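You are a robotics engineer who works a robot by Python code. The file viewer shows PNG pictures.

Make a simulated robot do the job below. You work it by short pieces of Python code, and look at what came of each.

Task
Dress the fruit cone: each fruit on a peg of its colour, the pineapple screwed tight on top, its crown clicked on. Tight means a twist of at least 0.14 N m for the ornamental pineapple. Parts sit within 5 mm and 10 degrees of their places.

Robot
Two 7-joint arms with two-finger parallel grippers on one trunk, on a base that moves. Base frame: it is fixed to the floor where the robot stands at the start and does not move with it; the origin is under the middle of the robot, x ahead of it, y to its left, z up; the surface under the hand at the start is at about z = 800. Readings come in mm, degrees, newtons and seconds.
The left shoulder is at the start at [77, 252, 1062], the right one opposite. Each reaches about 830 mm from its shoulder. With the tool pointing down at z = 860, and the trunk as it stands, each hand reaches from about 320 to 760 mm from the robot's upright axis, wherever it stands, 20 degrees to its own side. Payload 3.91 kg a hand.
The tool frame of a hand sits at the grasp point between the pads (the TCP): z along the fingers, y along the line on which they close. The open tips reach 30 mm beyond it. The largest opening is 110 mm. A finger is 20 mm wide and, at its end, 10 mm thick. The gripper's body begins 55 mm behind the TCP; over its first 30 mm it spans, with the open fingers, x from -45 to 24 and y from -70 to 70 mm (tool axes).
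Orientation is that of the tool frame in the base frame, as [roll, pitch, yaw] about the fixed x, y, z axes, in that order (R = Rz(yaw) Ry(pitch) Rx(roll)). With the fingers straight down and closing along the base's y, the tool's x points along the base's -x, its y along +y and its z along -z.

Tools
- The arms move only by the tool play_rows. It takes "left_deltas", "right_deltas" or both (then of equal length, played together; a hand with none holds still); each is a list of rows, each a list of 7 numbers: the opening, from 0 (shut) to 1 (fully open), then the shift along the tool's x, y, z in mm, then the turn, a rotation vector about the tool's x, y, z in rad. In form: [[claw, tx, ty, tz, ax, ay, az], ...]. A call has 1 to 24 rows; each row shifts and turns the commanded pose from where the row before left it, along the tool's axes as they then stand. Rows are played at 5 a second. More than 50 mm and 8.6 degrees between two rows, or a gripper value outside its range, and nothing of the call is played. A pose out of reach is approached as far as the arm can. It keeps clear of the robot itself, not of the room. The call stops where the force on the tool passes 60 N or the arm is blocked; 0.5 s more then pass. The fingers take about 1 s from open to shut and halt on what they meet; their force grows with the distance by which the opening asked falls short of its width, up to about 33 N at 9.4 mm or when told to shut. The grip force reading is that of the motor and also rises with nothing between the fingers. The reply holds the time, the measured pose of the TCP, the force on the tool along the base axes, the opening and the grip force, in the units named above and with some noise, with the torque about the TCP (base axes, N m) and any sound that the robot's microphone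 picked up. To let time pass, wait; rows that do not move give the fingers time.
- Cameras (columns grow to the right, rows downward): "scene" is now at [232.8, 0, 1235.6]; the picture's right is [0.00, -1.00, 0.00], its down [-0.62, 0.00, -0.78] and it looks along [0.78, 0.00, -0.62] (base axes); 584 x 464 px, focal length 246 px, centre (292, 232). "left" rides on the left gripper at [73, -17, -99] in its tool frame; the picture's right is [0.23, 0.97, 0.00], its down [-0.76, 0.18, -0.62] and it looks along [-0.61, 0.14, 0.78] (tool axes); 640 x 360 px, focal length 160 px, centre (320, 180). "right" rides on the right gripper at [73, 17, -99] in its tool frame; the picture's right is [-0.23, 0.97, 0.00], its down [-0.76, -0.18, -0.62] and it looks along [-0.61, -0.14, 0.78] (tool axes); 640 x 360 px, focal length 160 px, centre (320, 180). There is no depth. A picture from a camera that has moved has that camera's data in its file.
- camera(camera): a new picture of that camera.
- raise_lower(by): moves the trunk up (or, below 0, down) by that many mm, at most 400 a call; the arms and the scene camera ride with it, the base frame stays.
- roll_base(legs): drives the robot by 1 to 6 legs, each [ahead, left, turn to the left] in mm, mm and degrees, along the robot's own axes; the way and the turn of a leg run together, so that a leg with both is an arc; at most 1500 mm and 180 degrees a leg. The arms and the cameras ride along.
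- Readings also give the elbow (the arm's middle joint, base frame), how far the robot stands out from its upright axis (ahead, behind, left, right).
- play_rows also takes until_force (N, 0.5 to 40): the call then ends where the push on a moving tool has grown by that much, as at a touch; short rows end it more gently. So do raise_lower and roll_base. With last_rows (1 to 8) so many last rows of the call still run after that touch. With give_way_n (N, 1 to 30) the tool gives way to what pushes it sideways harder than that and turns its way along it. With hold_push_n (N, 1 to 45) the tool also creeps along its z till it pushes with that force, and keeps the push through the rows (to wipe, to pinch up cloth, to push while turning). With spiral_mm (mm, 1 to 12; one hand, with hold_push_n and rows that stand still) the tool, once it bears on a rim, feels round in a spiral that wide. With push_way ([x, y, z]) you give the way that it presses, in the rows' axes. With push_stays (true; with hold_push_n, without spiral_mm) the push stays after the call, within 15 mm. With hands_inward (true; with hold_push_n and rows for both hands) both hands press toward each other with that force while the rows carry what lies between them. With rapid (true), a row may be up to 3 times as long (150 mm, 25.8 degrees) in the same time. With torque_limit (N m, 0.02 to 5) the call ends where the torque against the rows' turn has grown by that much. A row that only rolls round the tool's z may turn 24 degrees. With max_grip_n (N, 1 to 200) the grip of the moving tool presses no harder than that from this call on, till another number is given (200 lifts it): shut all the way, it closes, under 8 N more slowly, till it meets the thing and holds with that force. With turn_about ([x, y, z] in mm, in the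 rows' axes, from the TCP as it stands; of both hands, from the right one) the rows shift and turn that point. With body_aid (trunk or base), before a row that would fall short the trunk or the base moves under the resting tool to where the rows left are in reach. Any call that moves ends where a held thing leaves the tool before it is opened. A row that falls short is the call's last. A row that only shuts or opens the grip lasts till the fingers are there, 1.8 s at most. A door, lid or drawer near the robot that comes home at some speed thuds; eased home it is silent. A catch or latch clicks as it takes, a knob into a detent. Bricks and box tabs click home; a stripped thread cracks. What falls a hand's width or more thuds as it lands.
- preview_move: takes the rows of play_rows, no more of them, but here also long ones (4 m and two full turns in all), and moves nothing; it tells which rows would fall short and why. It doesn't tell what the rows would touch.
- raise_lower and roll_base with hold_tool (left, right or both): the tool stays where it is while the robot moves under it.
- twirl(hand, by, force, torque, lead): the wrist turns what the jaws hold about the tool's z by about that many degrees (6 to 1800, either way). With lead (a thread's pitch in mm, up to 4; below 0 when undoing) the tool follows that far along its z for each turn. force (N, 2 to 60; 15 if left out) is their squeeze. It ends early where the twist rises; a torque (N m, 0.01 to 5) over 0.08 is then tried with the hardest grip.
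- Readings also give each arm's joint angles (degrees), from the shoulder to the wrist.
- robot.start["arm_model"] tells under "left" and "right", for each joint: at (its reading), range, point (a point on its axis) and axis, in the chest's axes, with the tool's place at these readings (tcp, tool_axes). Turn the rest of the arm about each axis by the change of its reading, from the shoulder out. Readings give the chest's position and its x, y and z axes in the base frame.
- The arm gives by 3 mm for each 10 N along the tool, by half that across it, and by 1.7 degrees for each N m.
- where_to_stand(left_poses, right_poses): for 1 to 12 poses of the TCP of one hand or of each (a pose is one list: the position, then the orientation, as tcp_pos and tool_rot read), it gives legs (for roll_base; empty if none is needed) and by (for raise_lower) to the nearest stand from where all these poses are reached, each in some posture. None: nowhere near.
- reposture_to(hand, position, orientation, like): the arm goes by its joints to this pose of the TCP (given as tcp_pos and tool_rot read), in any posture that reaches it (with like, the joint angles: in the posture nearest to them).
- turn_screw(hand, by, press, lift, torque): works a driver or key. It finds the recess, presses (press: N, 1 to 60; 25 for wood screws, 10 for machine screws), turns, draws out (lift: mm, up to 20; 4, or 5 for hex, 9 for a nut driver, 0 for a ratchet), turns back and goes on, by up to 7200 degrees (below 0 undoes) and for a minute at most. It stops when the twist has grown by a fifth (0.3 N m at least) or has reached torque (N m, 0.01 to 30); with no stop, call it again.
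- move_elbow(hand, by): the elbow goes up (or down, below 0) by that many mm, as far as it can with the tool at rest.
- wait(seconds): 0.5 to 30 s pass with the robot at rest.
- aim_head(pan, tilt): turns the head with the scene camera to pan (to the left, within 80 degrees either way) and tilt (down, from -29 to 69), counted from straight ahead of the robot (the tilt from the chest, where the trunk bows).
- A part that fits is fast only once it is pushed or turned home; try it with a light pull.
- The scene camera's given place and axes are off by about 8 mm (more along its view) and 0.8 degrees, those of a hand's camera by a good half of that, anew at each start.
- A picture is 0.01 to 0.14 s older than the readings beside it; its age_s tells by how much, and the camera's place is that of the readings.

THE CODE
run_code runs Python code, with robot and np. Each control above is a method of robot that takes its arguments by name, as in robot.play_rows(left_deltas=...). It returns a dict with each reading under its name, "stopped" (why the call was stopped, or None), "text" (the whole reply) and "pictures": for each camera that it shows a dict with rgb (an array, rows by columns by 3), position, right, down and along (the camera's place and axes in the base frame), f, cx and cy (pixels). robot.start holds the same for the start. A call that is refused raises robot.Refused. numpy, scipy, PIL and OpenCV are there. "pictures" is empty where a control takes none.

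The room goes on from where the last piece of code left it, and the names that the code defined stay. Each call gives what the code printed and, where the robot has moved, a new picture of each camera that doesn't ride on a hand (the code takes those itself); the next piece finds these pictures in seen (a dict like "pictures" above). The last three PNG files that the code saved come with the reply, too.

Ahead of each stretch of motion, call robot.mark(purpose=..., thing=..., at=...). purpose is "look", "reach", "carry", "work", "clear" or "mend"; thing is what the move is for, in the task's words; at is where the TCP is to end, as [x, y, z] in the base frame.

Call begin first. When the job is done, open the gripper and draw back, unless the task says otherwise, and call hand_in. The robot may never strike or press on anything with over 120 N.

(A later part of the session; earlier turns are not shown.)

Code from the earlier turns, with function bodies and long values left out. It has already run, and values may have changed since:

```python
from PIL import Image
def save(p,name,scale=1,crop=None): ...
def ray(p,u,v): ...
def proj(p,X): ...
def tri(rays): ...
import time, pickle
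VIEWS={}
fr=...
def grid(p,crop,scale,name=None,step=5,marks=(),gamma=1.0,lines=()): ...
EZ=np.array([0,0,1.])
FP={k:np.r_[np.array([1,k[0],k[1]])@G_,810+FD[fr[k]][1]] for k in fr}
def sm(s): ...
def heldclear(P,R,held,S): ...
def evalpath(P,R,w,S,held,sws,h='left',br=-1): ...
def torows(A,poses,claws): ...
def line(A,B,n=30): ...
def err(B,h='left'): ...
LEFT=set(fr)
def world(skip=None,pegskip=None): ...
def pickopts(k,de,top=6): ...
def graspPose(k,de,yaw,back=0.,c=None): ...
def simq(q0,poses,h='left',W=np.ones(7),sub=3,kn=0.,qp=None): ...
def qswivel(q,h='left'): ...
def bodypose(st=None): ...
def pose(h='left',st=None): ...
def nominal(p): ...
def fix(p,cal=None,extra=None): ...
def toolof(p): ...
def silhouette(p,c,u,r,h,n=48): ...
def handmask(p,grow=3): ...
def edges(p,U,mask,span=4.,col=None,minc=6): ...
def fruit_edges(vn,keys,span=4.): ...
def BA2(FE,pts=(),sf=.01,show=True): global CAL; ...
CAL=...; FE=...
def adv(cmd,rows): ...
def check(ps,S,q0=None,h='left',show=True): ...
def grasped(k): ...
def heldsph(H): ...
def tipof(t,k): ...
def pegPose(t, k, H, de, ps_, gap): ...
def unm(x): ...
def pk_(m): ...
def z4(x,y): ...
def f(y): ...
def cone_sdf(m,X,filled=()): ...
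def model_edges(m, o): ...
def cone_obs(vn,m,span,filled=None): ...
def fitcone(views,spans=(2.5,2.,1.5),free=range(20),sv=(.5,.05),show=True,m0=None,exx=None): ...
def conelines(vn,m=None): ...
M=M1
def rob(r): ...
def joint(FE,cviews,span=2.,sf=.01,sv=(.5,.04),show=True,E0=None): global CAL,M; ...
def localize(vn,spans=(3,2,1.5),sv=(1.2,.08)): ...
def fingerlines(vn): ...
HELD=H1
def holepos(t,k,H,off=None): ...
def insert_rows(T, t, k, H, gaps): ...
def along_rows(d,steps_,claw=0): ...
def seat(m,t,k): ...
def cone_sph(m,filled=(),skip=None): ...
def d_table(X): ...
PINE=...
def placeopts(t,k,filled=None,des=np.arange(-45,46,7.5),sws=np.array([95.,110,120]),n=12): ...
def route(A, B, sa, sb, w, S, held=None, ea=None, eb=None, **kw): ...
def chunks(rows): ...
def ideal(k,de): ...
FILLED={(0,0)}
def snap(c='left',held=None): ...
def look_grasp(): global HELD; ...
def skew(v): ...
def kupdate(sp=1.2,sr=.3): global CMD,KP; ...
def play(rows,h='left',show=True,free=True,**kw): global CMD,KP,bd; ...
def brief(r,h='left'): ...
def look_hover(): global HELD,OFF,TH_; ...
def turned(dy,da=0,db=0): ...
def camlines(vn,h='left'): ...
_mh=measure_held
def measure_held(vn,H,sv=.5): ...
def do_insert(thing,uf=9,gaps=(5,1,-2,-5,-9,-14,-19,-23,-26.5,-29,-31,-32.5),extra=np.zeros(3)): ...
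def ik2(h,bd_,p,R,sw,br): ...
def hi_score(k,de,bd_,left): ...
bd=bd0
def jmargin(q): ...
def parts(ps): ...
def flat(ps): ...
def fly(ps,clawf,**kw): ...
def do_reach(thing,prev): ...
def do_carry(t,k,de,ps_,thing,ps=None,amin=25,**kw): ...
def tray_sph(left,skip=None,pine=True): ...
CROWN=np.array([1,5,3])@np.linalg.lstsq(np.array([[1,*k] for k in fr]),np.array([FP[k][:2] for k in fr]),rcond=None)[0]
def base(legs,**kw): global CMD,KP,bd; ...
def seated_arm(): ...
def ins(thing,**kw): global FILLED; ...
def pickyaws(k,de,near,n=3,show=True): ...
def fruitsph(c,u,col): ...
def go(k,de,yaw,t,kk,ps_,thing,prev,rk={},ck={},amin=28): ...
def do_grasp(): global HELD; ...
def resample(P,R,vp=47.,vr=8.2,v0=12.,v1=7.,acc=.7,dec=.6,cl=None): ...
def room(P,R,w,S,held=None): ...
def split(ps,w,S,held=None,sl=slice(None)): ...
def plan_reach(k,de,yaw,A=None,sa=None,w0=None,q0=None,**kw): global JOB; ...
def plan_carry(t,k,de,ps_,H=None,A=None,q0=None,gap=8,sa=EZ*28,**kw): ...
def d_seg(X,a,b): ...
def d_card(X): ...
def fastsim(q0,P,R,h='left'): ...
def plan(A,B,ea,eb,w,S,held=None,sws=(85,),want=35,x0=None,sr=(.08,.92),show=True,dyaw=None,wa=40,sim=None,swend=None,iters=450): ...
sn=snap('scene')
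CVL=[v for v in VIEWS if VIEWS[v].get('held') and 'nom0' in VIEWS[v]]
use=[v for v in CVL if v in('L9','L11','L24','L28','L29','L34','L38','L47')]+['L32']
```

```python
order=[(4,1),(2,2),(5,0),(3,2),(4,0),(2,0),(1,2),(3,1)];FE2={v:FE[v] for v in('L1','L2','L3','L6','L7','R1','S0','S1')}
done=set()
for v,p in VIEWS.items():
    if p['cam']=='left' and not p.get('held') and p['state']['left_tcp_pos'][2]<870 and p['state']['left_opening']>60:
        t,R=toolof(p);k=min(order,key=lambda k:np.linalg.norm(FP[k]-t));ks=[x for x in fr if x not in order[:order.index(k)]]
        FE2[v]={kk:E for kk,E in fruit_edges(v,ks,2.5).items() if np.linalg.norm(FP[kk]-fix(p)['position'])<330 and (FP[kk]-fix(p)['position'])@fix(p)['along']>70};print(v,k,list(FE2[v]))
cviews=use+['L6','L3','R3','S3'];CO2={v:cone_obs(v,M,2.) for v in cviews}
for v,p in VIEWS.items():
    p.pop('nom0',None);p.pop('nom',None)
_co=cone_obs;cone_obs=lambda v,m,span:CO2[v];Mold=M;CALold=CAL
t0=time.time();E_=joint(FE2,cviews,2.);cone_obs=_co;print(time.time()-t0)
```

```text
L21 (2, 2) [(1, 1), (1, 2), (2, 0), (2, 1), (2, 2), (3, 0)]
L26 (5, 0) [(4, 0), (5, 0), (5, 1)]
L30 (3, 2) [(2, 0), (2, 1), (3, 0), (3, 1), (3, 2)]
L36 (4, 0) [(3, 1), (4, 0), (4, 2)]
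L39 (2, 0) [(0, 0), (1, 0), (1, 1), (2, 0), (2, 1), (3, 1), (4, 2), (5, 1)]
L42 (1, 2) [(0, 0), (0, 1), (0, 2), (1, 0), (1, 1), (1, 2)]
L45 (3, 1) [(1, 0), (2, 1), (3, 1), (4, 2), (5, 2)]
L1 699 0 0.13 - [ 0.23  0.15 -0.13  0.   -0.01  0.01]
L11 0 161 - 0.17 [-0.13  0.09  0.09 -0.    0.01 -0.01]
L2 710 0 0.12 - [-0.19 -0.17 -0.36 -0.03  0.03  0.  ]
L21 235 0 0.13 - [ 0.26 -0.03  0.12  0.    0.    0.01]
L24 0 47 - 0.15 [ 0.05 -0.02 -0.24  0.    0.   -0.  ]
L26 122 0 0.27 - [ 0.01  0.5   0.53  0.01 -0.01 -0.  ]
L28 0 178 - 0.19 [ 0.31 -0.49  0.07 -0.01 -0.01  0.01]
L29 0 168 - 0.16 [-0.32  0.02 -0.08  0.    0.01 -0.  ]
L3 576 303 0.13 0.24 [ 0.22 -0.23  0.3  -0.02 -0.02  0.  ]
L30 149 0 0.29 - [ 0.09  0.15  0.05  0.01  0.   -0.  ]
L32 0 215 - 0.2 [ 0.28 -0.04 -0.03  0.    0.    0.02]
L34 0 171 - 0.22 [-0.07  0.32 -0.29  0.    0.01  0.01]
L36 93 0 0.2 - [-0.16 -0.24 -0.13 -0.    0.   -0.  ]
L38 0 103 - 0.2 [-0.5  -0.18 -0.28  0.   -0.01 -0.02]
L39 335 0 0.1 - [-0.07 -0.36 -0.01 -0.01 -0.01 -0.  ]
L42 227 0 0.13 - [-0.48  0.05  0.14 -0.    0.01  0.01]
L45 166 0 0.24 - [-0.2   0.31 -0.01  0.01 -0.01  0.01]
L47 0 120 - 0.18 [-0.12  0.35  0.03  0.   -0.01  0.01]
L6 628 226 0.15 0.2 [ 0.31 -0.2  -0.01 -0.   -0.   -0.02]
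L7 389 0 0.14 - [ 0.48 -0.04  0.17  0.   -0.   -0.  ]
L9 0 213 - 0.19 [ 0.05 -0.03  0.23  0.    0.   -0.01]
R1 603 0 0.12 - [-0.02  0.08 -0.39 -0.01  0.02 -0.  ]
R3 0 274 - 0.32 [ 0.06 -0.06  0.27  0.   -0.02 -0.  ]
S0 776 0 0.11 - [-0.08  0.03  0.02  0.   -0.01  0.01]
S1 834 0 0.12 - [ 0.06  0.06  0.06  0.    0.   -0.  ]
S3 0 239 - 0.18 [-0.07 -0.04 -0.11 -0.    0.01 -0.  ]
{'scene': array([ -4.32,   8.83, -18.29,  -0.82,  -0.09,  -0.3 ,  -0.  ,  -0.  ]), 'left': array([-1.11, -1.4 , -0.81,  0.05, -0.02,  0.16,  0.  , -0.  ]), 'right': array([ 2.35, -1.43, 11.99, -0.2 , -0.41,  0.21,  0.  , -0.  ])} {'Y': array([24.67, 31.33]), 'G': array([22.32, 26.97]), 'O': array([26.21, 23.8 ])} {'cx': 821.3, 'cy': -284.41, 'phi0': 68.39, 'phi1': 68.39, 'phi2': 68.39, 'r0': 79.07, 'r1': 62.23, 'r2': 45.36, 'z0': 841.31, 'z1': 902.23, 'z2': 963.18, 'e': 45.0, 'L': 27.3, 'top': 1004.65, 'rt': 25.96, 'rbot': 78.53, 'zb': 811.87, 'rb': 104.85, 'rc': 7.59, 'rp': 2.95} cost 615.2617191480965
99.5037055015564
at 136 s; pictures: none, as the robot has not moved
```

```python
BOT={'Y':29.5,'G':25.5,'O':22.8};print({k:FP[k].round(1) for k in LEFT})
T0={(0,k) for k in range(8)};T1={(1,k) for k in range(6)};print(FILLED==T0)
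for k in range(6): placeopts(1,k,T0|T1,n=6,sws=np.array([80.,95,110]))
ks=sorted(LEFT);print('     ',*[f'{k[0]}{k[1]}{fr[k]}' for k in ks])
for de in(-45,-37.5,-30,-22.5,-15,0,15,22.5,30,37.5): print('%5.1f'%de,*['%3d'%hi_score(k,de,bd,LEFT) for k in ks])
```

```text
{(0, 1): array([443. , 167. , 835.7]), (2, 1): array([610.9, 194.2, 831. ]), (5, 1): array([863.4, 234.9, 828.8]), (0, 2): array([428.4, 256.2, 831. ]), (1, 0): array([541.4,  91.6, 835.8]), (5, 2): array([848.8, 323.8, 831. ]), (0, 0): array([457.4,  78.1, 835.8]), (1, 1): array([527.1, 180.7, 835.8]), (4, 2): array([765.1, 310.4, 828.9]), (3, 0): array([709.6, 118.8, 831.1])}
True
peg 1 0 Y 68
  de -30.0 ps 185.0 tool 19 236 81 98 arm 44 79 94 q 71 76 -73 88 99 -73 115 yaw 252
  de -22.5 ps 190.0 tool 18 244 72 95 arm 42 76 96 q 67 76 -69 83 107 -73 112 yaw 257
  de -15.0 ps 190.0 tool 18 248 63 94 arm 37 73 95 q 59 76 -62 80 114 -72 106 yaw 257
  de 15.0 ps 10.0 tool 18 240 63 94 arm 37 73 95 q 59 76 -62 80 114 -72 -74 yaw 77
  de 22.5 ps 10.0 tool 18 236 72 95 arm 42 76 96 q 67 76 -69 83 107 -73 -68 yaw 77
  de 30.0 ps 10.0 tool 18 232 82 95 arm 46 79 98 q 73 75 -75 86 100 -76 -62 yaw 76
peg 1 1 G 128
  de -37.5 ps 190.0 tool 13 113 180 94 arm 28 36 40 q 41 83 -47 115 81 -68 -160 yaw 316
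  de -30.0 ps 190.0 tool 13 105 189 93 arm 27 39 48 q 3 83 -10 119 76 -61 -159 yaw 316
  de -22.5 ps 190.0 tool 13 98 200 92 arm 25 42 43 q -25 81 16 122 71 -54 -158 yaw 317
  de 22.5 ps 10.0 tool 13 87 206 92 arm 35 43 43 q -25 81 16 122 71 -54 22 yaw 137
  de 30.0 ps 5.0 tool 15 92 203 95 arm 38 48 48 q 6 83 -14 120 73 -62 20 yaw 132
  de 37.5 ps 5.0 tool 14 99 198 96 arm 36 59 59 q 44 83 -51 116 77 -69 19 yaw 132
peg 1 2 O 188
  de -37.5 ps 175.0 tool 12 63 222 94 arm 43 49 49 q 85 67 -93 120 68 -81 -85 yaw 5
  de -30.0 ps 175.0 tool 14 53 240 93 arm 36 36 36 q 84 66 -95 124 58 -83 -79 yaw 4
  de -22.5 ps 170.0 tool 12 31 259 90 arm 28 28 28 q 84 64 -97 127 50 -88 -78 yaw 360
peg 1 3 Y 248
  de -37.5 ps 195.0 tool 15 84 229 94 arm 48 82 87 q 90 55 -97 107 67 -81 -9 yaw 80
  de -30.0 ps 185.0 tool 19 87 226 98 arm 43 76 99 q 91 49 -97 100 72 -90 -19 yaw 72
  de -22.5 ps 190.0 tool 18 84 233 95 arm 25 57 91 q 91 45 -98 99 68 -96 -12 yaw 77
  de 22.5 ps 355.0 tool 15 92 216 97 arm 21 53 54 q 91 44 -97 94 74 -97 152 yaw 244
  de 30.0 ps 355.0 tool 15 100 210 98 arm 38 68 63 q 91 47 -97 96 77 -91 149 yaw 244
  de 37.5 ps 350.0 tool 14 116 200 96 arm 51 76 89 q 91 50 -96 94 83 -87 141 yaw 241
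peg 1 4 G 308
  de -37.5 ps 185.0 tool 14 192 106 96 arm 50 66 78 q 91 48 -94 76 84 -85 16 yaw 132
  de -30.0 ps 175.0 tool 18 220 92 95 arm 45 63 77 q 90 42 -93 64 91 -92 1 yaw 124
  de -22.5 ps 175.0 tool 18 227 87 94 arm 27 48 69 q 90 36 -93 54 91 -99 -3 yaw 124
  de 22.5 ps 335.0 tool 13 228 64 87 arm 24 41 55 q 89 34 -92 44 96 -101 153 yaw 287
  de 30.0 ps 335.0 tool 13 227 67 87 arm 41 48 54 q 89 40 -92 53 100 -94 156 yaw 288
  de 37.5 ps 10.0 tool 13 198 98 94 arm 35 43 44 q 91 47 -94 77 81 -86 -158 yaw 316
peg 1 5 O 8
  de -37.5 ps 175.0 tool 12 225 51 94 arm 55 79 96 q 86 59 -88 73 94 -79 51 yaw 185
  de -30.0 ps 185.0 tool 15 244 25 93 arm 57 73 73 q 87 52 -89 60 98 -88 54 yaw 192
      00Y 01Y 02G 10Y 11Y 21G 30G 42O 51O 52G
-45.0  12  18  22  20  35  45  41  60  52  33
-37.5  19  21  21  31  35  48  56  61  53  41
-30.0  27  25  18  47  37  55  72  58  50  49
-22.5  34  22  19  56  43  57  86  52  45  22
-15.0  30  25  15  53  50  56  80  55  60 -99
  0.0  26  17  11  47  39  57  65   4 -175 -137
 15.0  48  37  24  67  60  71  88  55  48 -138
 22.5  56  46  30  70  66  81  96  50  52  18
 30.0  26  26  30  75  49  89 104  58  50  50
 37.5   4  21  31  76  35  96 103  61  49  25
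at 136 s; pictures: none, as the robot has not moved
```

```python
y=pickyaws((5,1),-37.5,[135,185])
RK=dict(ea=np.array([15,0,55.]),x0=np.array([90,-40,70,90,-40,30,0,0,0.]),want=33)
plan_reach((5,1),-37.5,y,**RK);print(np.array([p for p,_ in flat(JOB['ps'])])[1::3].round().tolist())
CK=dict(sb=tipof(1,5)[1]*4,eb=np.array([5,20,40.]),want=33)
ps=plan_carry(1,5,-37.5,175,ideal((5,1),-37.5),JOB['G'],JOB['Q'][-1],**CK)
```

```text
(5, 1) yaw 165.0 tool 15 314 63 4 arm 56 sw 170.0 q 15 88 -84 47 -134 -38 -108
   (5, 1) yaw 172.5 tool 16 297 68 4 arm 45 sw 170.0 q -27 91 -42 54 -126 -30 -110
   (5, 1) yaw 247.5 tool 37 262 51 4 arm 68 sw 130.0 q -23 85 -12 66 55 -46 109
len 762 turn 60 cost 849 | tool 15 21 32 37 38 34 32 33 37 48 65 79 38 26 17 | arm 51 60 67 72 75 76 74 71 67 68 81 93 98 94 82 | self 72 reach 52 jm 12 q6 47 ztop 987
  things 3 9 16 24 37 39 37 36 44 54 | card 99 99 99 99 99 99 99 99 99 99 | wall 33
 sim arm 37 54 66 72 74 83 104 129 143 133 106 74 end 62 self 75 jm [ 19  27   0  44  19  11 104] err 0.0 sw 81 80 84 96 116 127 117 91 q 151 119 -146 47 116 -43 -61
  rows 24 every row is in reach
[[865.0, -403.0, 909.0], [908.0, -378.0, 970.0], [950.0, -261.0, 987.0], [937.0, -140.0, 978.0], [903.0, -9.0, 961.0], [860.0, 119.0, 939.0], [825.0, 230.0, 900.0], [848.0, 239.0, 850.0]]
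len 541 turn 48 cost 576 | tool 24 42 54 50 59 70 70 68 67 65 63 55 40 27 7 | arm 79 88 94 96 95 92 88 85 83 84 87 87 78 72 71 | self 110 reach 42 jm 32 q6 41 ztop 982
  things 107 127 92 70 59 52 37 33 30 27 | card 99 99 99 99 99 99 99 99 99 99 | wall 50 | held 74 81 85 79 64 53 39 23 11 3
 sim arm 73 97 110 106 101 95 75 70 end 73 self 111 jm [ 24  28   4  48  47  39 113] err 0.0 sw 93 105 107 105 106 109 q 104 55 -113 66 109 -74 45
  rows 16 seated arm 95 tool [ 12. 225.  79.  94.] q 103 57 -115 73 107 -70 50
at 136 s; pictures: scene
```

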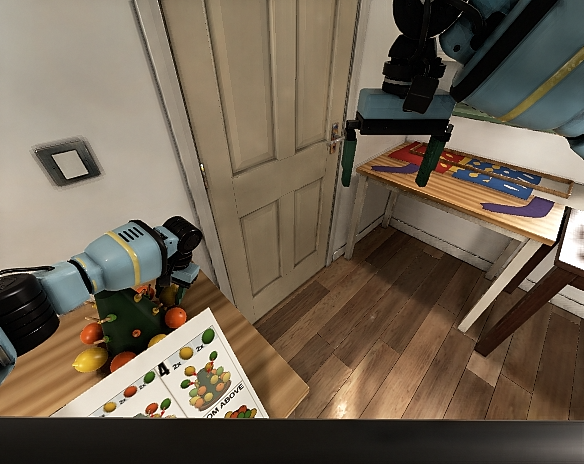

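```python
for y in(225,240):
    plan_reach((5,1),-37.5,y,**RK)
    ps=plan_carry(1,5,-37.5,175,ideal((5,1),-37.5),JOB['G'],JOB['Q'][-1],**CK)
pickyaws((5,1),-37.5,[225,225],5)
```

```text
len 711 turn 96 cost 847 | tool 15 21 33 34 38 33 32 40 53 76 80 82 59 35 17 | arm 51 60 67 72 75 74 72 67 60 52 58 72 81 84 78 | self 72 reach 59 jm 12 q6 55 ztop 991
  things 3 9 15 23 35 35 35 33 35 39 | card 99 99 99 99 99 99 99 99 99 99 | wall 60
 sim arm 37 54 66 71 72 77 91 113 131 133 116 103 end 103 self 75 jm [83 42 41 46 99 11 61] err 0.0 sw 82 81 82 90 106 125 140 146 q 56 93 -105 72 45 -24 110
  rows 23 every row is in reach
len 531 turn 60 cost 586 | tool 24 42 54 51 59 68 68 69 69 69 66 55 40 27 7 | arm 81 86 89 89 86 83 81 80 81 83 87 87 78 72 71 | self 110 reach 70 jm 32 q6 48 ztop 982
  things 112 124 96 73 65 51 37 33 30 27 | card 99 99 99 99 99 99 99 99 99 99 | wall 50 | held 75 82 85 78 64 54 39 23 11 3
 sim arm 110 126 123 110 94 82 75 70 end 68 self 111 jm [88 45 43 52 77 25 65] err 0.0 sw 143 129 112 96 84 83 q 80 56 -71 66 87 -88 47
  rows 16 seated arm 63 tool [ 12. 225.  79.  94.] q 76 58 -72 73 87 -85 51
len 703 turn 109 cost 865 | tool 15 21 33 36 35 34 32 35 44 62 65 70 73 39 17 | arm 51 60 67 71 74 75 73 69 65 56 53 60 68 71 62 | self 72 reach 59 jm 12 q6 65 ztop 990
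  things 3 9 16 25 36 35 36 32 34 35 | card 99 99 99 99 99 99 99 99 99 99 | wall 64
 sim arm 37 54 66 71 71 75 86 104 120 122 107 96 end 96 self 75 jm [84 46 49 49 99 11 57] err 0.0 sw 82 80 81 88 102 120 136 141 q 53 91 -98 69 55 -36 112
  rows 23 every row is in reach
len 529 turn 71 cost 604 | tool 24 42 54 50 57 57 58 59 61 62 64 56 40 27 7 | arm 70 78 81 82 81 79 78 79 80 83 87 86 77 71 71 | self 110 reach 70 jm 32 q6 58 ztop 982
  things 113 109 85 71 66 52 37 33 30 27 | card 99 99 99 99 99 99 99 99 99 99 | wall 50 | held 74 81 83 79 65 54 39 23 11 3
 sim arm 102 118 115 104 91 80 75 69 end 67 self 111 jm [89 48 50 54 77 24 61] err 0.0 sw 139 126 110 95 83 82 q 79 56 -70 66 86 -89 47
  rows 16 seated arm 62 tool [ 12. 225.  79.  94.] q 76 58 -71 73 86 -85 51
   (5, 1) yaw 247.5 tool 37 262 51 4 arm 68 sw 130.0 q -23 85 -12 66 55 -46 109
   (5, 1) yaw 240.0 tool 33 251 53 4 arm 47 sw 150.0 q -42 94 -10 69 58 -32 117
   (5, 1) yaw 255.0 tool 35 275 48 4 arm 75 sw 130.0 q 10 85 -44 63 59 -50 111
   (5, 1) yaw 165.0 tool 15 314 63 4 arm 56 sw 170.0 q 15 88 -84 47 -134 -38 -108
   (5, 1) yaw 232.5 tool 29 243 55 4 arm 40 sw 150.0 q -13 94 -39 71 51 -27 116
at 136 s; pictures: scene
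```

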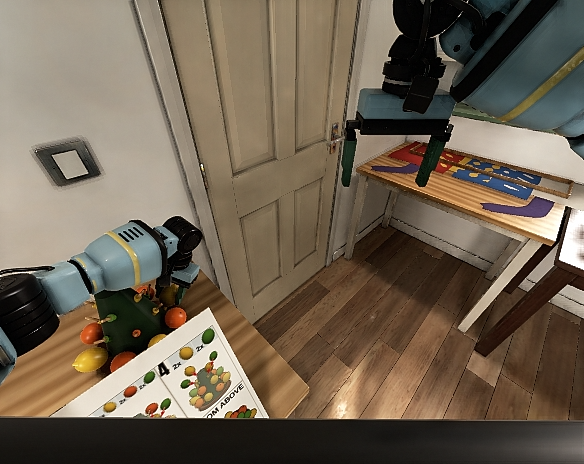

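```python
if do_reach('orange','lemon') and do_grasp(): do_carry(1,5,-37.5,175,'orange',**CK)
```

```text
t 141.4 p [856.5 226.4 843. ] e -1.7 0.4 0.7 | -0.16 -0.08 -0.22 F [-0.7, -0.9, 0.2] open 69.5 sw 142 q 49 91 -94 70 55 -35 112 |  
 foreseen [-0.31 -1.59 17.92]
 held 69 med 0.12 c [-0.48 -1.65 17.88] moved [-0.17 -0.06 -0.05] 
t 142.5 p [858.8 225.7 842.4] e 0.1 0.2 -0.2 | -0.18 -0.08 0.12 F [-0.4, 0.0, -0.5] open 48.6 sw 141 q 49 91 -93 69 56 -36 112 |  
 foreseen [-0.04  0.47 17.04]
 held 44 med 0.08 c [ 0.23  0.18 17.31] moved [ 0.27 -0.17  0.26] mark off [ 1.7 -7.5] tilt [19.3 -1.7] (used)
len 529 turn 71 cost 603 | tool 24 42 54 50 56 57 58 59 60 62 63 56 40 27 7 | arm 70 77 80 81 80 78 78 78 79 82 86 85 77 71 70 | self 110 reach 70 jm 32 q6 58 ztop 982
  things 113 109 86 72 66 52 37 33 31 27 | card 99 99 99 99 99 99 99 99 99 99 | wall 49 | held 74 80 83 79 65 54 39 22 11 3
 sim arm 102 118 116 104 89 77 70 64 end 63 self 111 jm [91 48 54 54 79 23 61] err 0.0 sw 139 127 111 94 81 79 q 77 55 -66 66 84 -90 47
  rows 16 seated arm 57 tool [ 13. 226.  78.  94.] q 73 58 -66 73 84 -87 51
t 146.1 p [ 927.1 -267.5  960.9] e 1.2 0.7 0.5 | -0.07 -0.18 0.01 F [-0.3, 0.8, -0.4] open 48.6 sw 81 q 78 55 -69 65 85 -89 47 |  
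 held 39 med 0.14 c [ 0.06 -0.33 17.31] moved [-0.17 -0.51  0.01] 
 localize L51 151 med 0.18 shift [-0.33  0.31 -1.    0.   -0.01  0.  ]
 gap 8.4 side [ 0.7  0.5 -0.7] angle 0.2
at 146 s; pictures: scene, l.png, r.png
```

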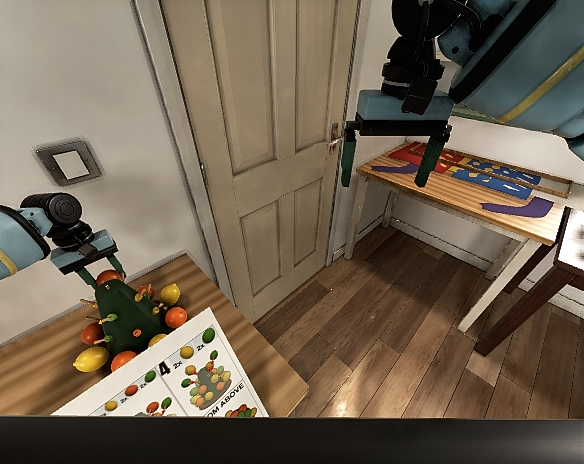

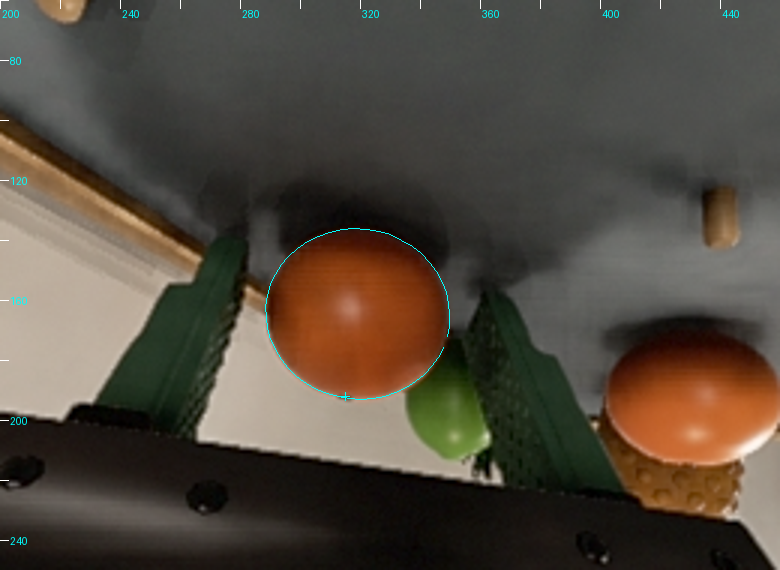

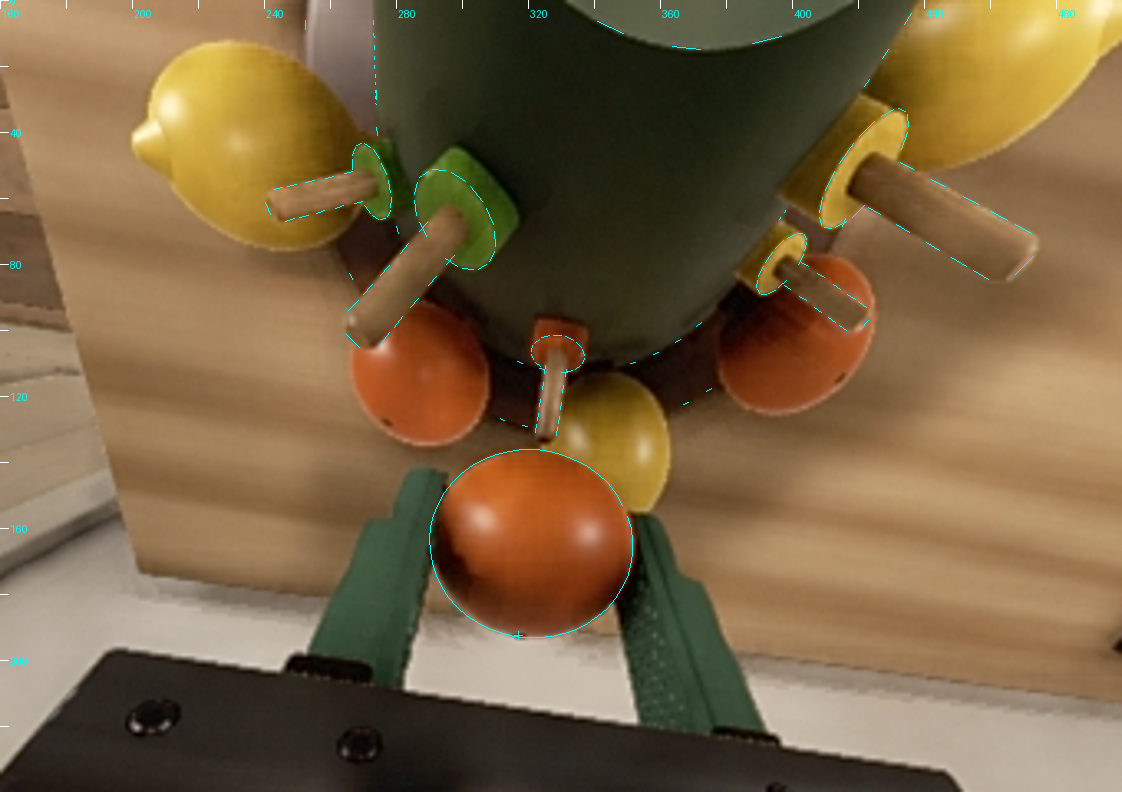

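```python
import io,contextlib
def measure_held(vn,H,sv=.5):
    with contextlib.redirect_stdout(io.StringIO()) as f: o=_mh(vn,H,sv)
    print(f.getvalue().split('mark')[0].rstrip());c=o['c'].copy()
    if VIEWS[vn]['state']['left_grip_force']>10: c[1]=np.clip(c[1],.05,.5)
    return dict(o,c=c,u=H['u'])
HELD['c'][1]=.1
if ins('orange'):
    y=pickyaws((5,2),-30,[185,124],4)
    RK=dict(ea=np.array([0,15,45.]),want=34)
    plan_reach((5,2),-30,y,**RK)
    CK=dict(sb=tipof(1,4)[1]*4,eb=np.array([15,5,50.]),want=33,x0=np.array([50,-40,40,70,-40,90,0,0,0.]),sws=(85,105))
    ps=plan_carry(1,4,-30,175,ideal((5,2),-30),JOB['G'],JOB['Q'][-1],**CK)
```

```text
t 149.2 p [ 900.9 -272.3  935.1] e 0.0 0.0 0.0 | -0.03 -0.15 0.07 F [-1.2, -0.2, 0.0] open 48.6 sw 84 q 76 58 -71 73 86 -85 52 | stopped in row 12 (left hand): the force on the tool changed by as much as  
 hole at -28.6 [ 0.3  0.  -0.3] push -0.9
   (5, 2) yaw 240.0 tool 16 314 50 7 arm 50 sw 130.0 q -24 80 -8 44 87 -34 60
   (5, 2) yaw 202.5 tool 18 326 72 7 arm 36 sw 140.0 q -37 79 -4 39 147 -25 -25
   (5, 2) yaw 247.5 tool 14 319 45 7 arm 45 sw 120.0 q -15 77 -8 41 77 -41 67
   (5, 2) yaw 232.5 tool 20 311 55 7 arm 39 sw 140.0 q -32 83 -10 46 100 -26 49
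len 608 turn 66 cost 666 | tool 11 20 26 46 70 73 71 69 68 68 69 70 56 31 17 | arm 73 78 80 78 76 73 72 73 75 78 82 85 84 80 68 | self 111 reach 57 jm 25 q6 57 ztop 997
  things 2 9 17 23 32 59 77 101 130 137 | card 99 99 99 99 99 99 99 99 99 99 | wall 62
 sim arm 65 73 80 90 105 120 132 132 114 91 end 83 self 113 jm [89 42 35 42 47 24 96] err 0.0 sw 82 85 97 113 128 144 157 q 54 86 -112 44 116 -23 56
  rows 20 every row is in reach
len 763 turn 122 cost 941 | tool 27 40 54 61 68 73 70 52 39 31 36 31 27 31 10 | arm 56 68 76 78 75 66 64 71 76 82 84 86 84 80 72 | self 86 reach 37 jm 14 q6 53 ztop 1011
  things 60 41 31 39 32 37 43 40 31 26 | card 99 99 99 99 99 99 99 99 99 99 | wall 32 | held 71 54 40 37 35 28 27 28 15 6
 sim arm 92 115 126 121 106 90 79 78 79 75 66 end 64 self 86 jm [ 81  45  36  45  54  11 106] err 0.0 sw 153 132 117 101 87 80 78 79 q 84 37 -74 57 79 -102 -2
  rows 22 seated arm 48 tool [ 19. 220. 105.  95.] q 81 42 -74 64 79 -100 0
at 149 s; pictures: scene
```

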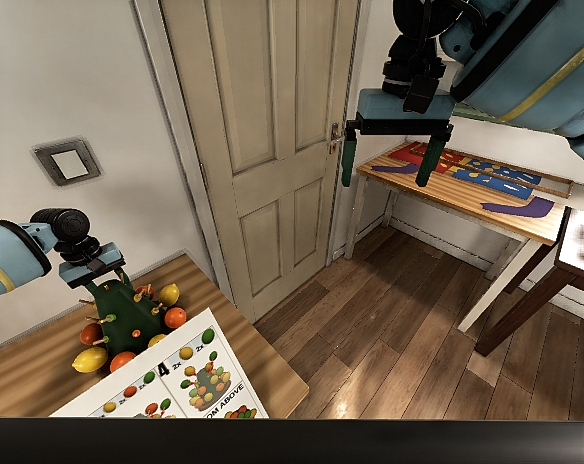

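```python
plan_reach((5,2),-30,244,**RK)
if do_reach('lime','orange') and do_grasp(): do_carry(1,4,-30,175,'lime',**CK)
save(VIEWS[JOB['view']],'s.png',2)
```

```text
len 606 turn 70 cost 671 | tool 11 20 26 46 71 70 67 65 63 63 64 65 58 32 17 | arm 73 78 80 78 76 73 71 72 74 76 80 82 82 77 64 | self 111 reach 55 jm 25 q6 59 ztop 997
  things 2 9 17 23 32 59 78 102 131 137 | card 99 99 99 99 99 99 99 99 99 99 | wall 62
 sim arm 65 73 80 89 103 118 129 129 111 89 end 81 self 113 jm [89 43 37 40 50 24 92] err 0.0 sw 82 85 97 112 127 143 156 q 53 86 -109 43 113 -26 62
  rows 20 every row is in reach
t 154.6 p [846.6 316.  846. ] e 1.6 -0.1 0.3 | -0.05 0.13 -0.13 F [0.1, 0.2, -0.9] open 61.4 sw 155 q 52 86 -107 43 113 -27 61 |  
 foreseen [ 0.74  1.39 17.15]
 held 72 med 0.19 c [ 0.46  1.15 17.03] moved [-0.28 -0.24 -0.12]
t 155.7 p [846.6 316.1 846. ] e 0.9 -0.1 0.1 | -0.05 0.13 -0.12 F [-0.2, -0.5, 0.3] open 41.3 sw 155 q 52 86 -107 43 113 -27 61 |  {'left_mean force': [-0.11, -0.03, -0.12]}
 foreseen [ 0.47  1.11 17.  ]
 held 45 med 0.16 c [ 0.35  0.33 16.97] moved [-0.12 -0.02 -0.04]
len 762 turn 126 cost 950 | tool 27 41 51 56 63 68 71 53 39 32 36 30 27 31 10 | arm 52 65 74 77 75 70 68 72 76 81 81 84 83 78 70 | self 87 reach 35 jm 14 q6 55 ztop 1009
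  things 52 34 33 37 35 39 43 40 31 26 | card 99 99 99 99 99 99 99 99 99 99 | wall 32 | held 65 44 36 36 32 27 28 27 14 6
 sim arm 88 111 125 123 110 92 78 72 73 73 66 60 end 60 self 86 jm [ 82  44  41  44  57  10 105] err 0.0 sw 146 127 113 97 83 77 76 77 q 84 37 -72 58 77 -103 -2
  rows 23 seated arm 46 tool [ 19. 220. 105.  95.] q 80 42 -72 65 77 -101 0
t 160.8 p [ 889.2 -370.7  962.1] e -0.6 -0.4 0.6 | -0.16 -0.13 -0.02 F [0.1, -0.2, -0.7] open 41.3 sw 77 q 83 37 -73 57 78 -102 -3 |  
 held 41 med 0.35 c [ 0.43  1.17 16.92] moved [ 0.08  0.83 -0.05]
 localize L54 111 med 0.22 shift [-0.05  0.64 -0.25 -0.02 -0.01  0.01]
 gap 7.9 side [-0.5  0.2  0.5] angle 0.2
at 161 s; pictures: scene, l.png, r.png, s.png
```

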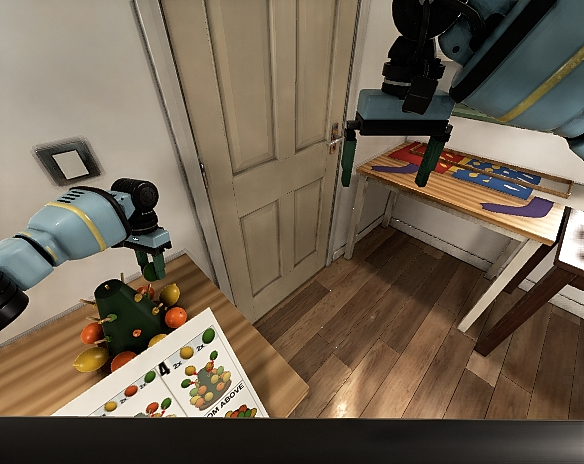

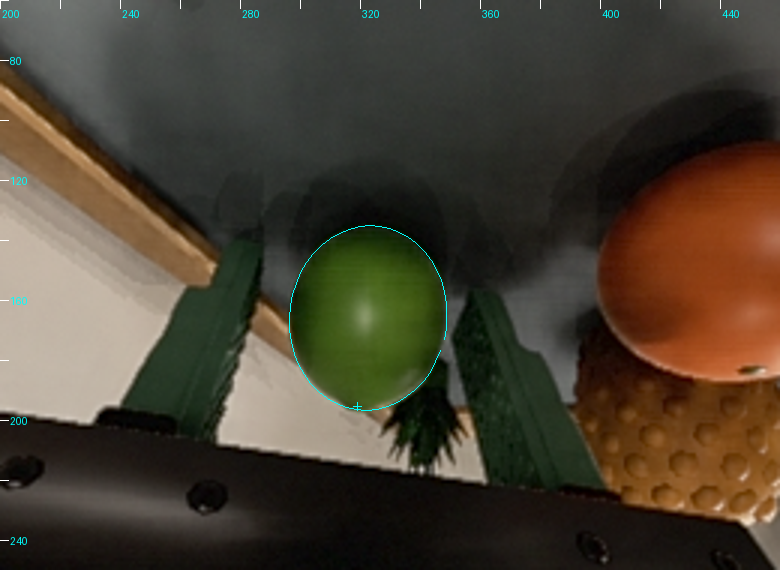

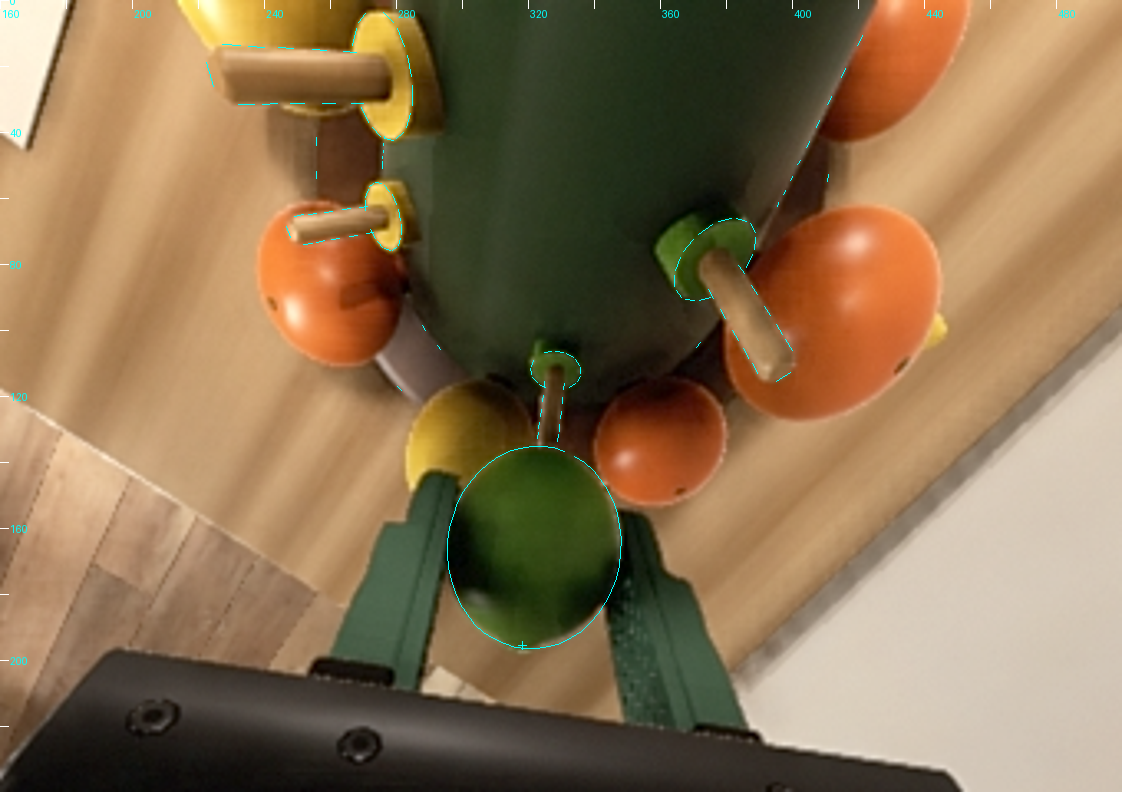

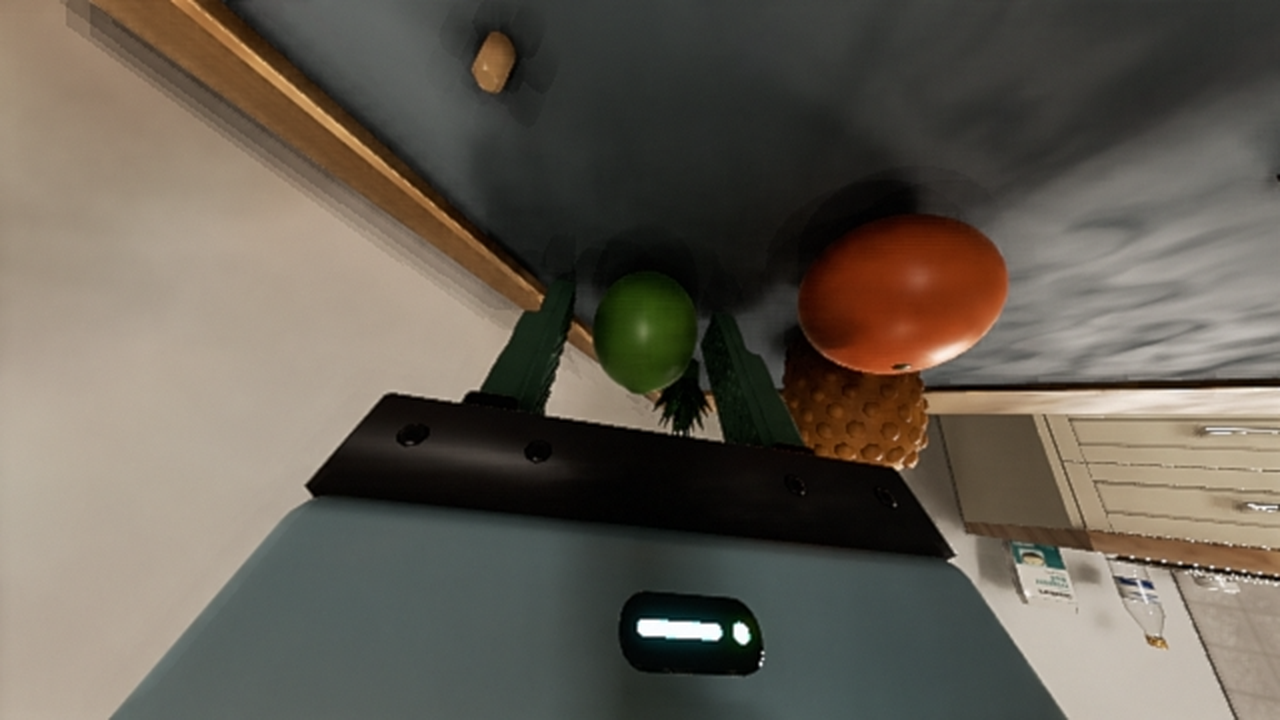

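```python
ok=ins('lime')
def crop_at(vn,X,half,size=420,marks=(),lines=(),gamma=.65):
    p=fix(VIEWS[vn]);u,v=proj(p,X);return grid(VIEWS[vn],(int(u-half),int(v-half),int(u+half),int(v+half)),size/(2*half),None,10,marks=marks,lines=lines,gamma=gamma)
mid=np.array([790,400,850.]);im=Image.new('RGB',(1350,900))
for i,(v,hf) in enumerate([('L3',45),('L2',36),('R0',40),('S0',26),('L6',30),('L30',90)]):
    p=fix(VIEWS[v]);ls=[(proj(p,np.array([[*X[:2],805],[*X[:2],905]])),'cyan') for X in(PINE,CROWN)]
    im.paste(crop_at(v,mid,hf,450,lines=ls),(450*(i%3),450*(i//3)))
im.save('l.png')
```

```text
t 163.9 p [ 875.  -350.6  936.8] e 0.0 0.0 0.0 | -0.18 -0.18 0.01 F [1.1, 0.4, 0.7] open 41.3 sw 80 q 81 42 -74 64 79 -99 0 | stopped in row 12 (left hand): the force on the tool changed by as much as  
 hole at -27.4 [0.8 0.8 0.2] push 0.8
at 164 s; pictures: scene, l.png
```

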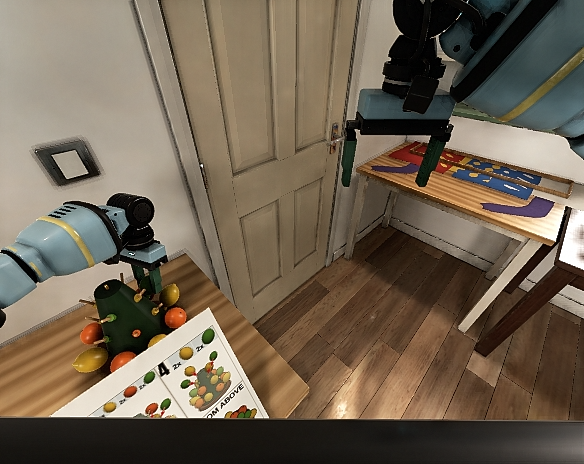

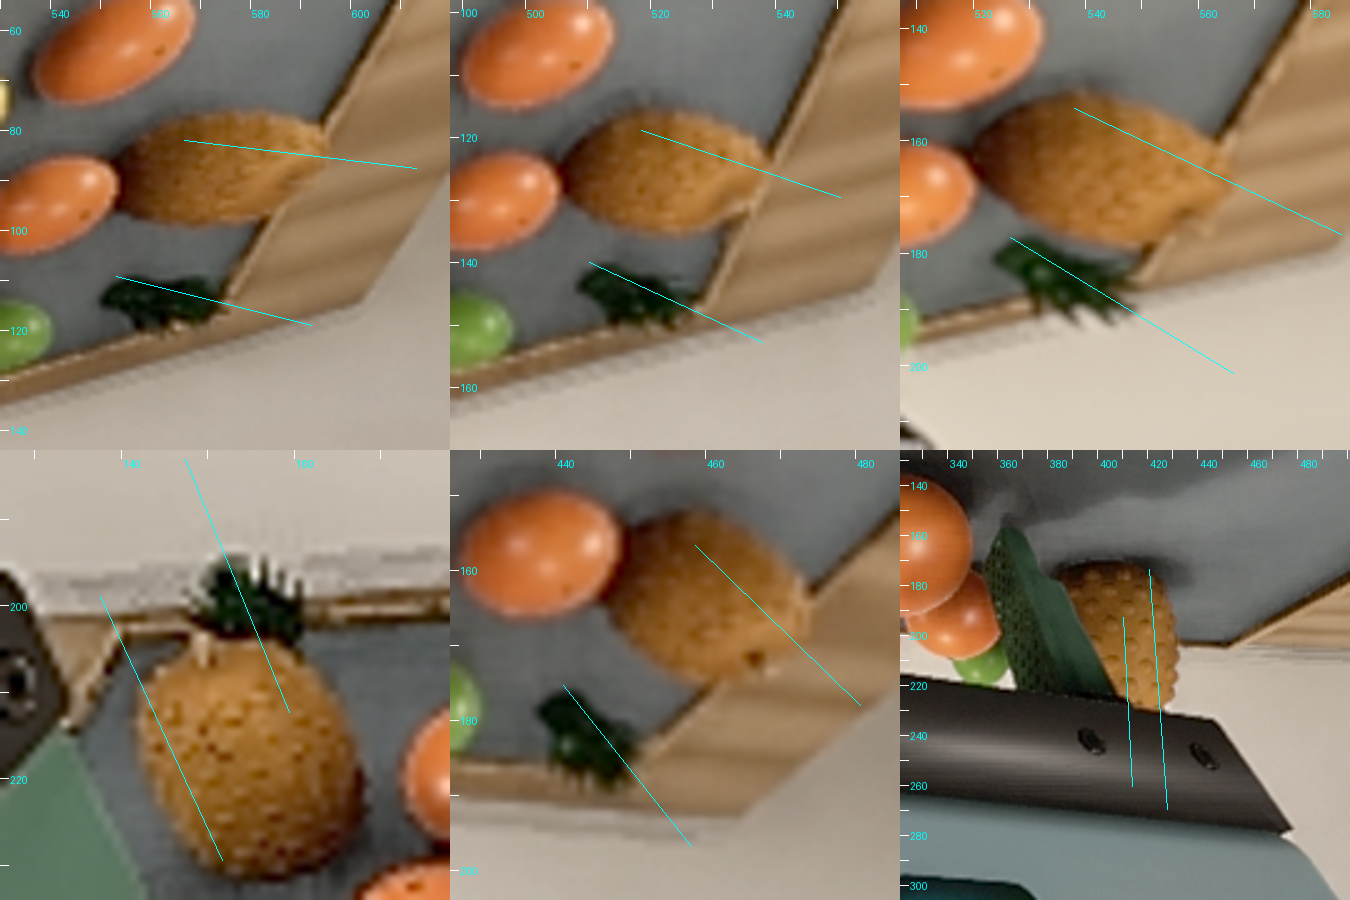

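```python
pan={'L3':(0,45),'L2':(1,36),'R0':(2,40),'S0':(3,26),'L6':(4,30),'L30':(5,90)}
def px(v,x,y):
    i,hf=pan[v];u,w=proj(fix(VIEWS[v]),mid);s=450/(2*hf);return ray(fix(VIEWS[v]),int(u-hf)+(x-450*(i%3))/s,int(w-hf)+(y-450*(i//3))/s)
print('pin base',tri([px('S0',207,660),px('L6',754,658),px('R0',1186,216),px('L2',728,200)]))
print('pin tip',tri([px('S0',201,634),px('R0',1212,233),px('L2',750,212)]))
print('body',tri([px('S0',250,760),px('L6',706,597),px('R0',1100,170),px('L2',664,172),px('L3',220,168)]))
print('crown foot',tri([px('L3',110,295),px('L2',588,286),px('R0',1008,256),px('L6',553,706)]))
v=JOB['view'];print(v)
print('crown mid',tri([px('L3',170,304),px('L2',640,302),px('R0',1075,284),px('L6',598,752),ray(fix(VIEWS[v]),341,203)]))
im=Image.new('RGB',(1400,900))
for i,(v,X,hf) in enumerate([(JOB['view'],[838,410,835],30),('L36',[838,410,835],30),('L49',[838,410,835],40),(JOB['view'],[753,380,840],55),('L45',[753,380,845],50),('L8',[753,380,845],50)]):
    im.paste(crop_at(v,np.array(X,float),hf,450,gamma=.55),(450*(i%3),450*(i//3)))
im.save('l.png')
```

```text
pin base (array([758.86, 382.39, 876.1 ]), [np.float64(0.9756675796892378), np.float64(1.0193794953104065), np.float64(0.8570219326714027), np.float64(0.826471027224932)])
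pin tip (array([761.74, 383.86, 885.38]), [np.float64(1.1154629438670902), np.float64(0.8382738718392662), np.float64(1.8223527330540936)])
body (array([755.46, 380.21, 842.95]), [np.float64(1.0013401934086787), np.float64(1.0187411950901053), np.float64(1.2568109378058898), np.float64(1.2034112370149108), np.float64(1.257662953010036)])
crown foot (array([846.49, 415.61, 807.85]), [np.float64(1.2134756392814725), np.float64(2.526585769343069), np.float64(0.7087750035214037), np.float64(1.3580411524163654)])
L52
crown mid (array([845.2 , 420.91, 836.37]), [np.float64(1.271788450646461), np.float64(1.6451757080479605), np.float64(2.287802525401214), np.float64(1.9720617228948476), np.float64(1.7896779108472824)])
at 164 s; pictures: l.png
```

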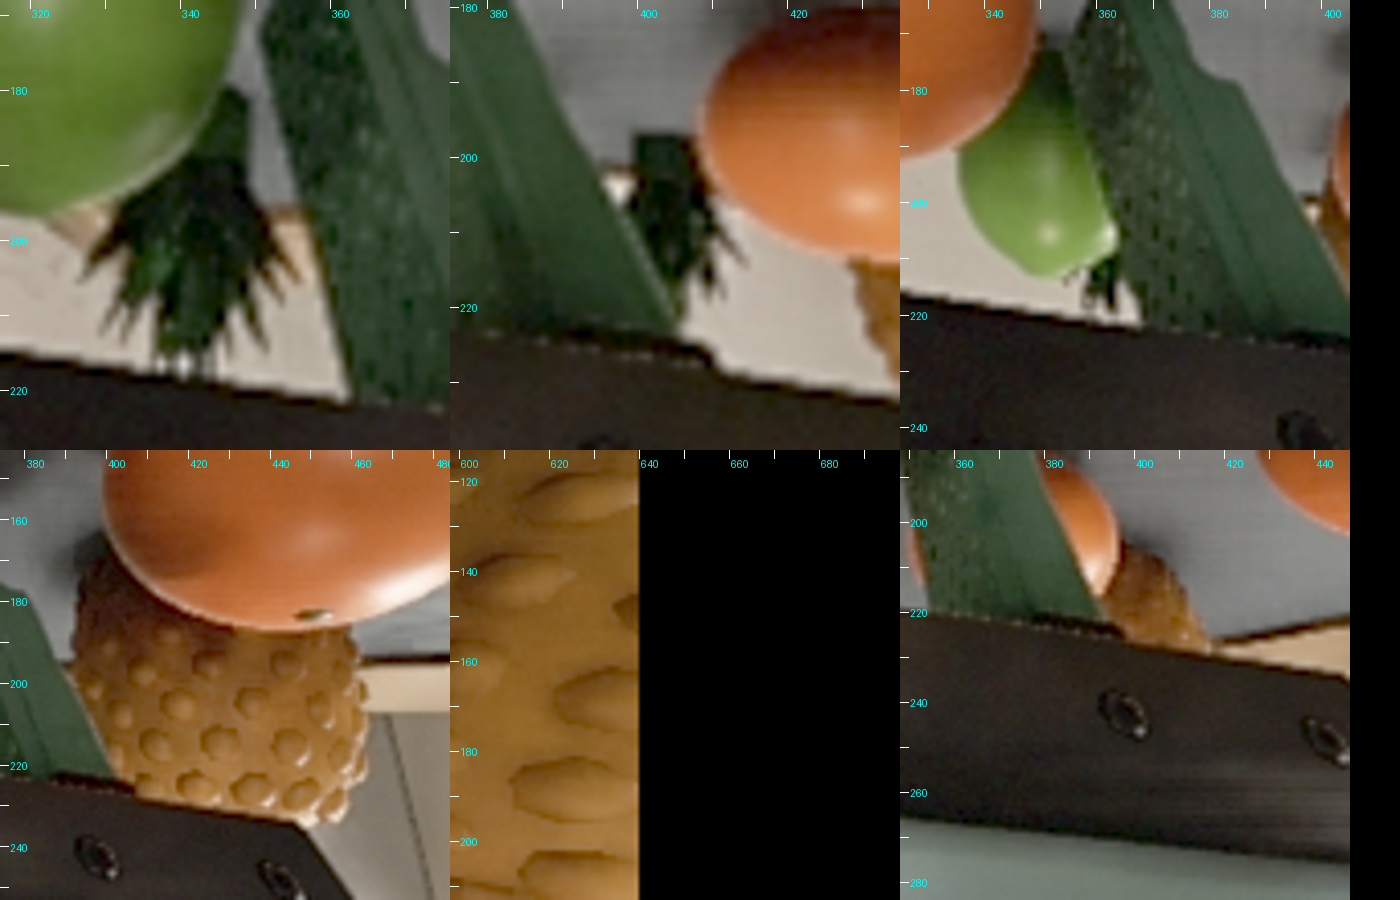

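```python
PINE=np.array([756.,381,841]);CROWN=np.array([846.,419]);PT_LEFT={'pine':True,'crown':True}
def tray_sph(left,skip=None):
    S=[]
    for k in fr:
        if k==skip: continue
        if k in left: S+=fruitsph(FP[k],EZ,fr[k])
        else: S.append(np.r_[FP[k][:2],813,5])
    if PT_LEFT['pine']: S+=[np.r_[PINE+[0,0,z],r] for z,r in((-13,28.5),(0,30),(13,28.5),(40,6))]
    if PT_LEFT['crown']: S+=[np.r_[CROWN,815,12],np.r_[CROWN,840,26]]
    return np.array(S).reshape(-1,4)
placeopts(1,2,des=np.array([-45,-41,-37.5,-30,33,37.5,41,45,50]),n=12,sws=np.array([80.,95,110]))
for de in(-37.5,41): print(de);pickyaws((4,2),de,[124,5 if de<0 else 188],4)
```

```text
peg 1 2 O 188
  de -41.0 ps 175.0 tool 9 69 214 94 arm 44 56 56 q 86 67 -93 117 72 -81 -87 yaw 5
  de -37.5 ps 175.0 tool 12 63 222 94 arm 43 49 49 q 85 67 -94 120 68 -81 -85 yaw 5
  de -30.0 ps 175.0 tool 14 53 240 93 arm 36 36 36 q 84 66 -95 124 58 -83 -79 yaw 4
-37.5
   (4, 2) yaw 270.0 tool 32 261 125 4 arm 64 sw 150.0 q 74 94 -126 66 72 -43 122
   (4, 2) yaw 277.5 tool 36 276 123 4 arm 61 sw 160.0 q -45 94 -15 61 87 -42 123
   (4, 2) yaw 285.0 tool 32 292 114 4 arm 83 sw 140.0 q -25 85 -17 55 77 -56 121
   (4, 2) yaw 292.5 tool 27 309 100 4 arm 68 sw 130.0 q -9 81 -24 48 75 -64 120
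41
   (4, 2) yaw 112.5 tool 26 308 97 4 arm 67 sw 140.0 q 18 83 -61 48 80 -62 -56
   (4, 2) yaw 105.0 tool 31 289 113 4 arm 81 sw 140.0 q -12 85 -31 56 73 -58 -56
   (4, 2) yaw 97.5 tool 36 272 124 4 arm 73 sw 150.0 q -39 89 -12 62 74 -49 -53
   (4, 2) yaw 90.0 tool 32 256 129 4 arm 60 sw 160.0 q -24 94 -37 67 72 -40 -50
at 164 s; pictures: none, as the robot has not moved
```

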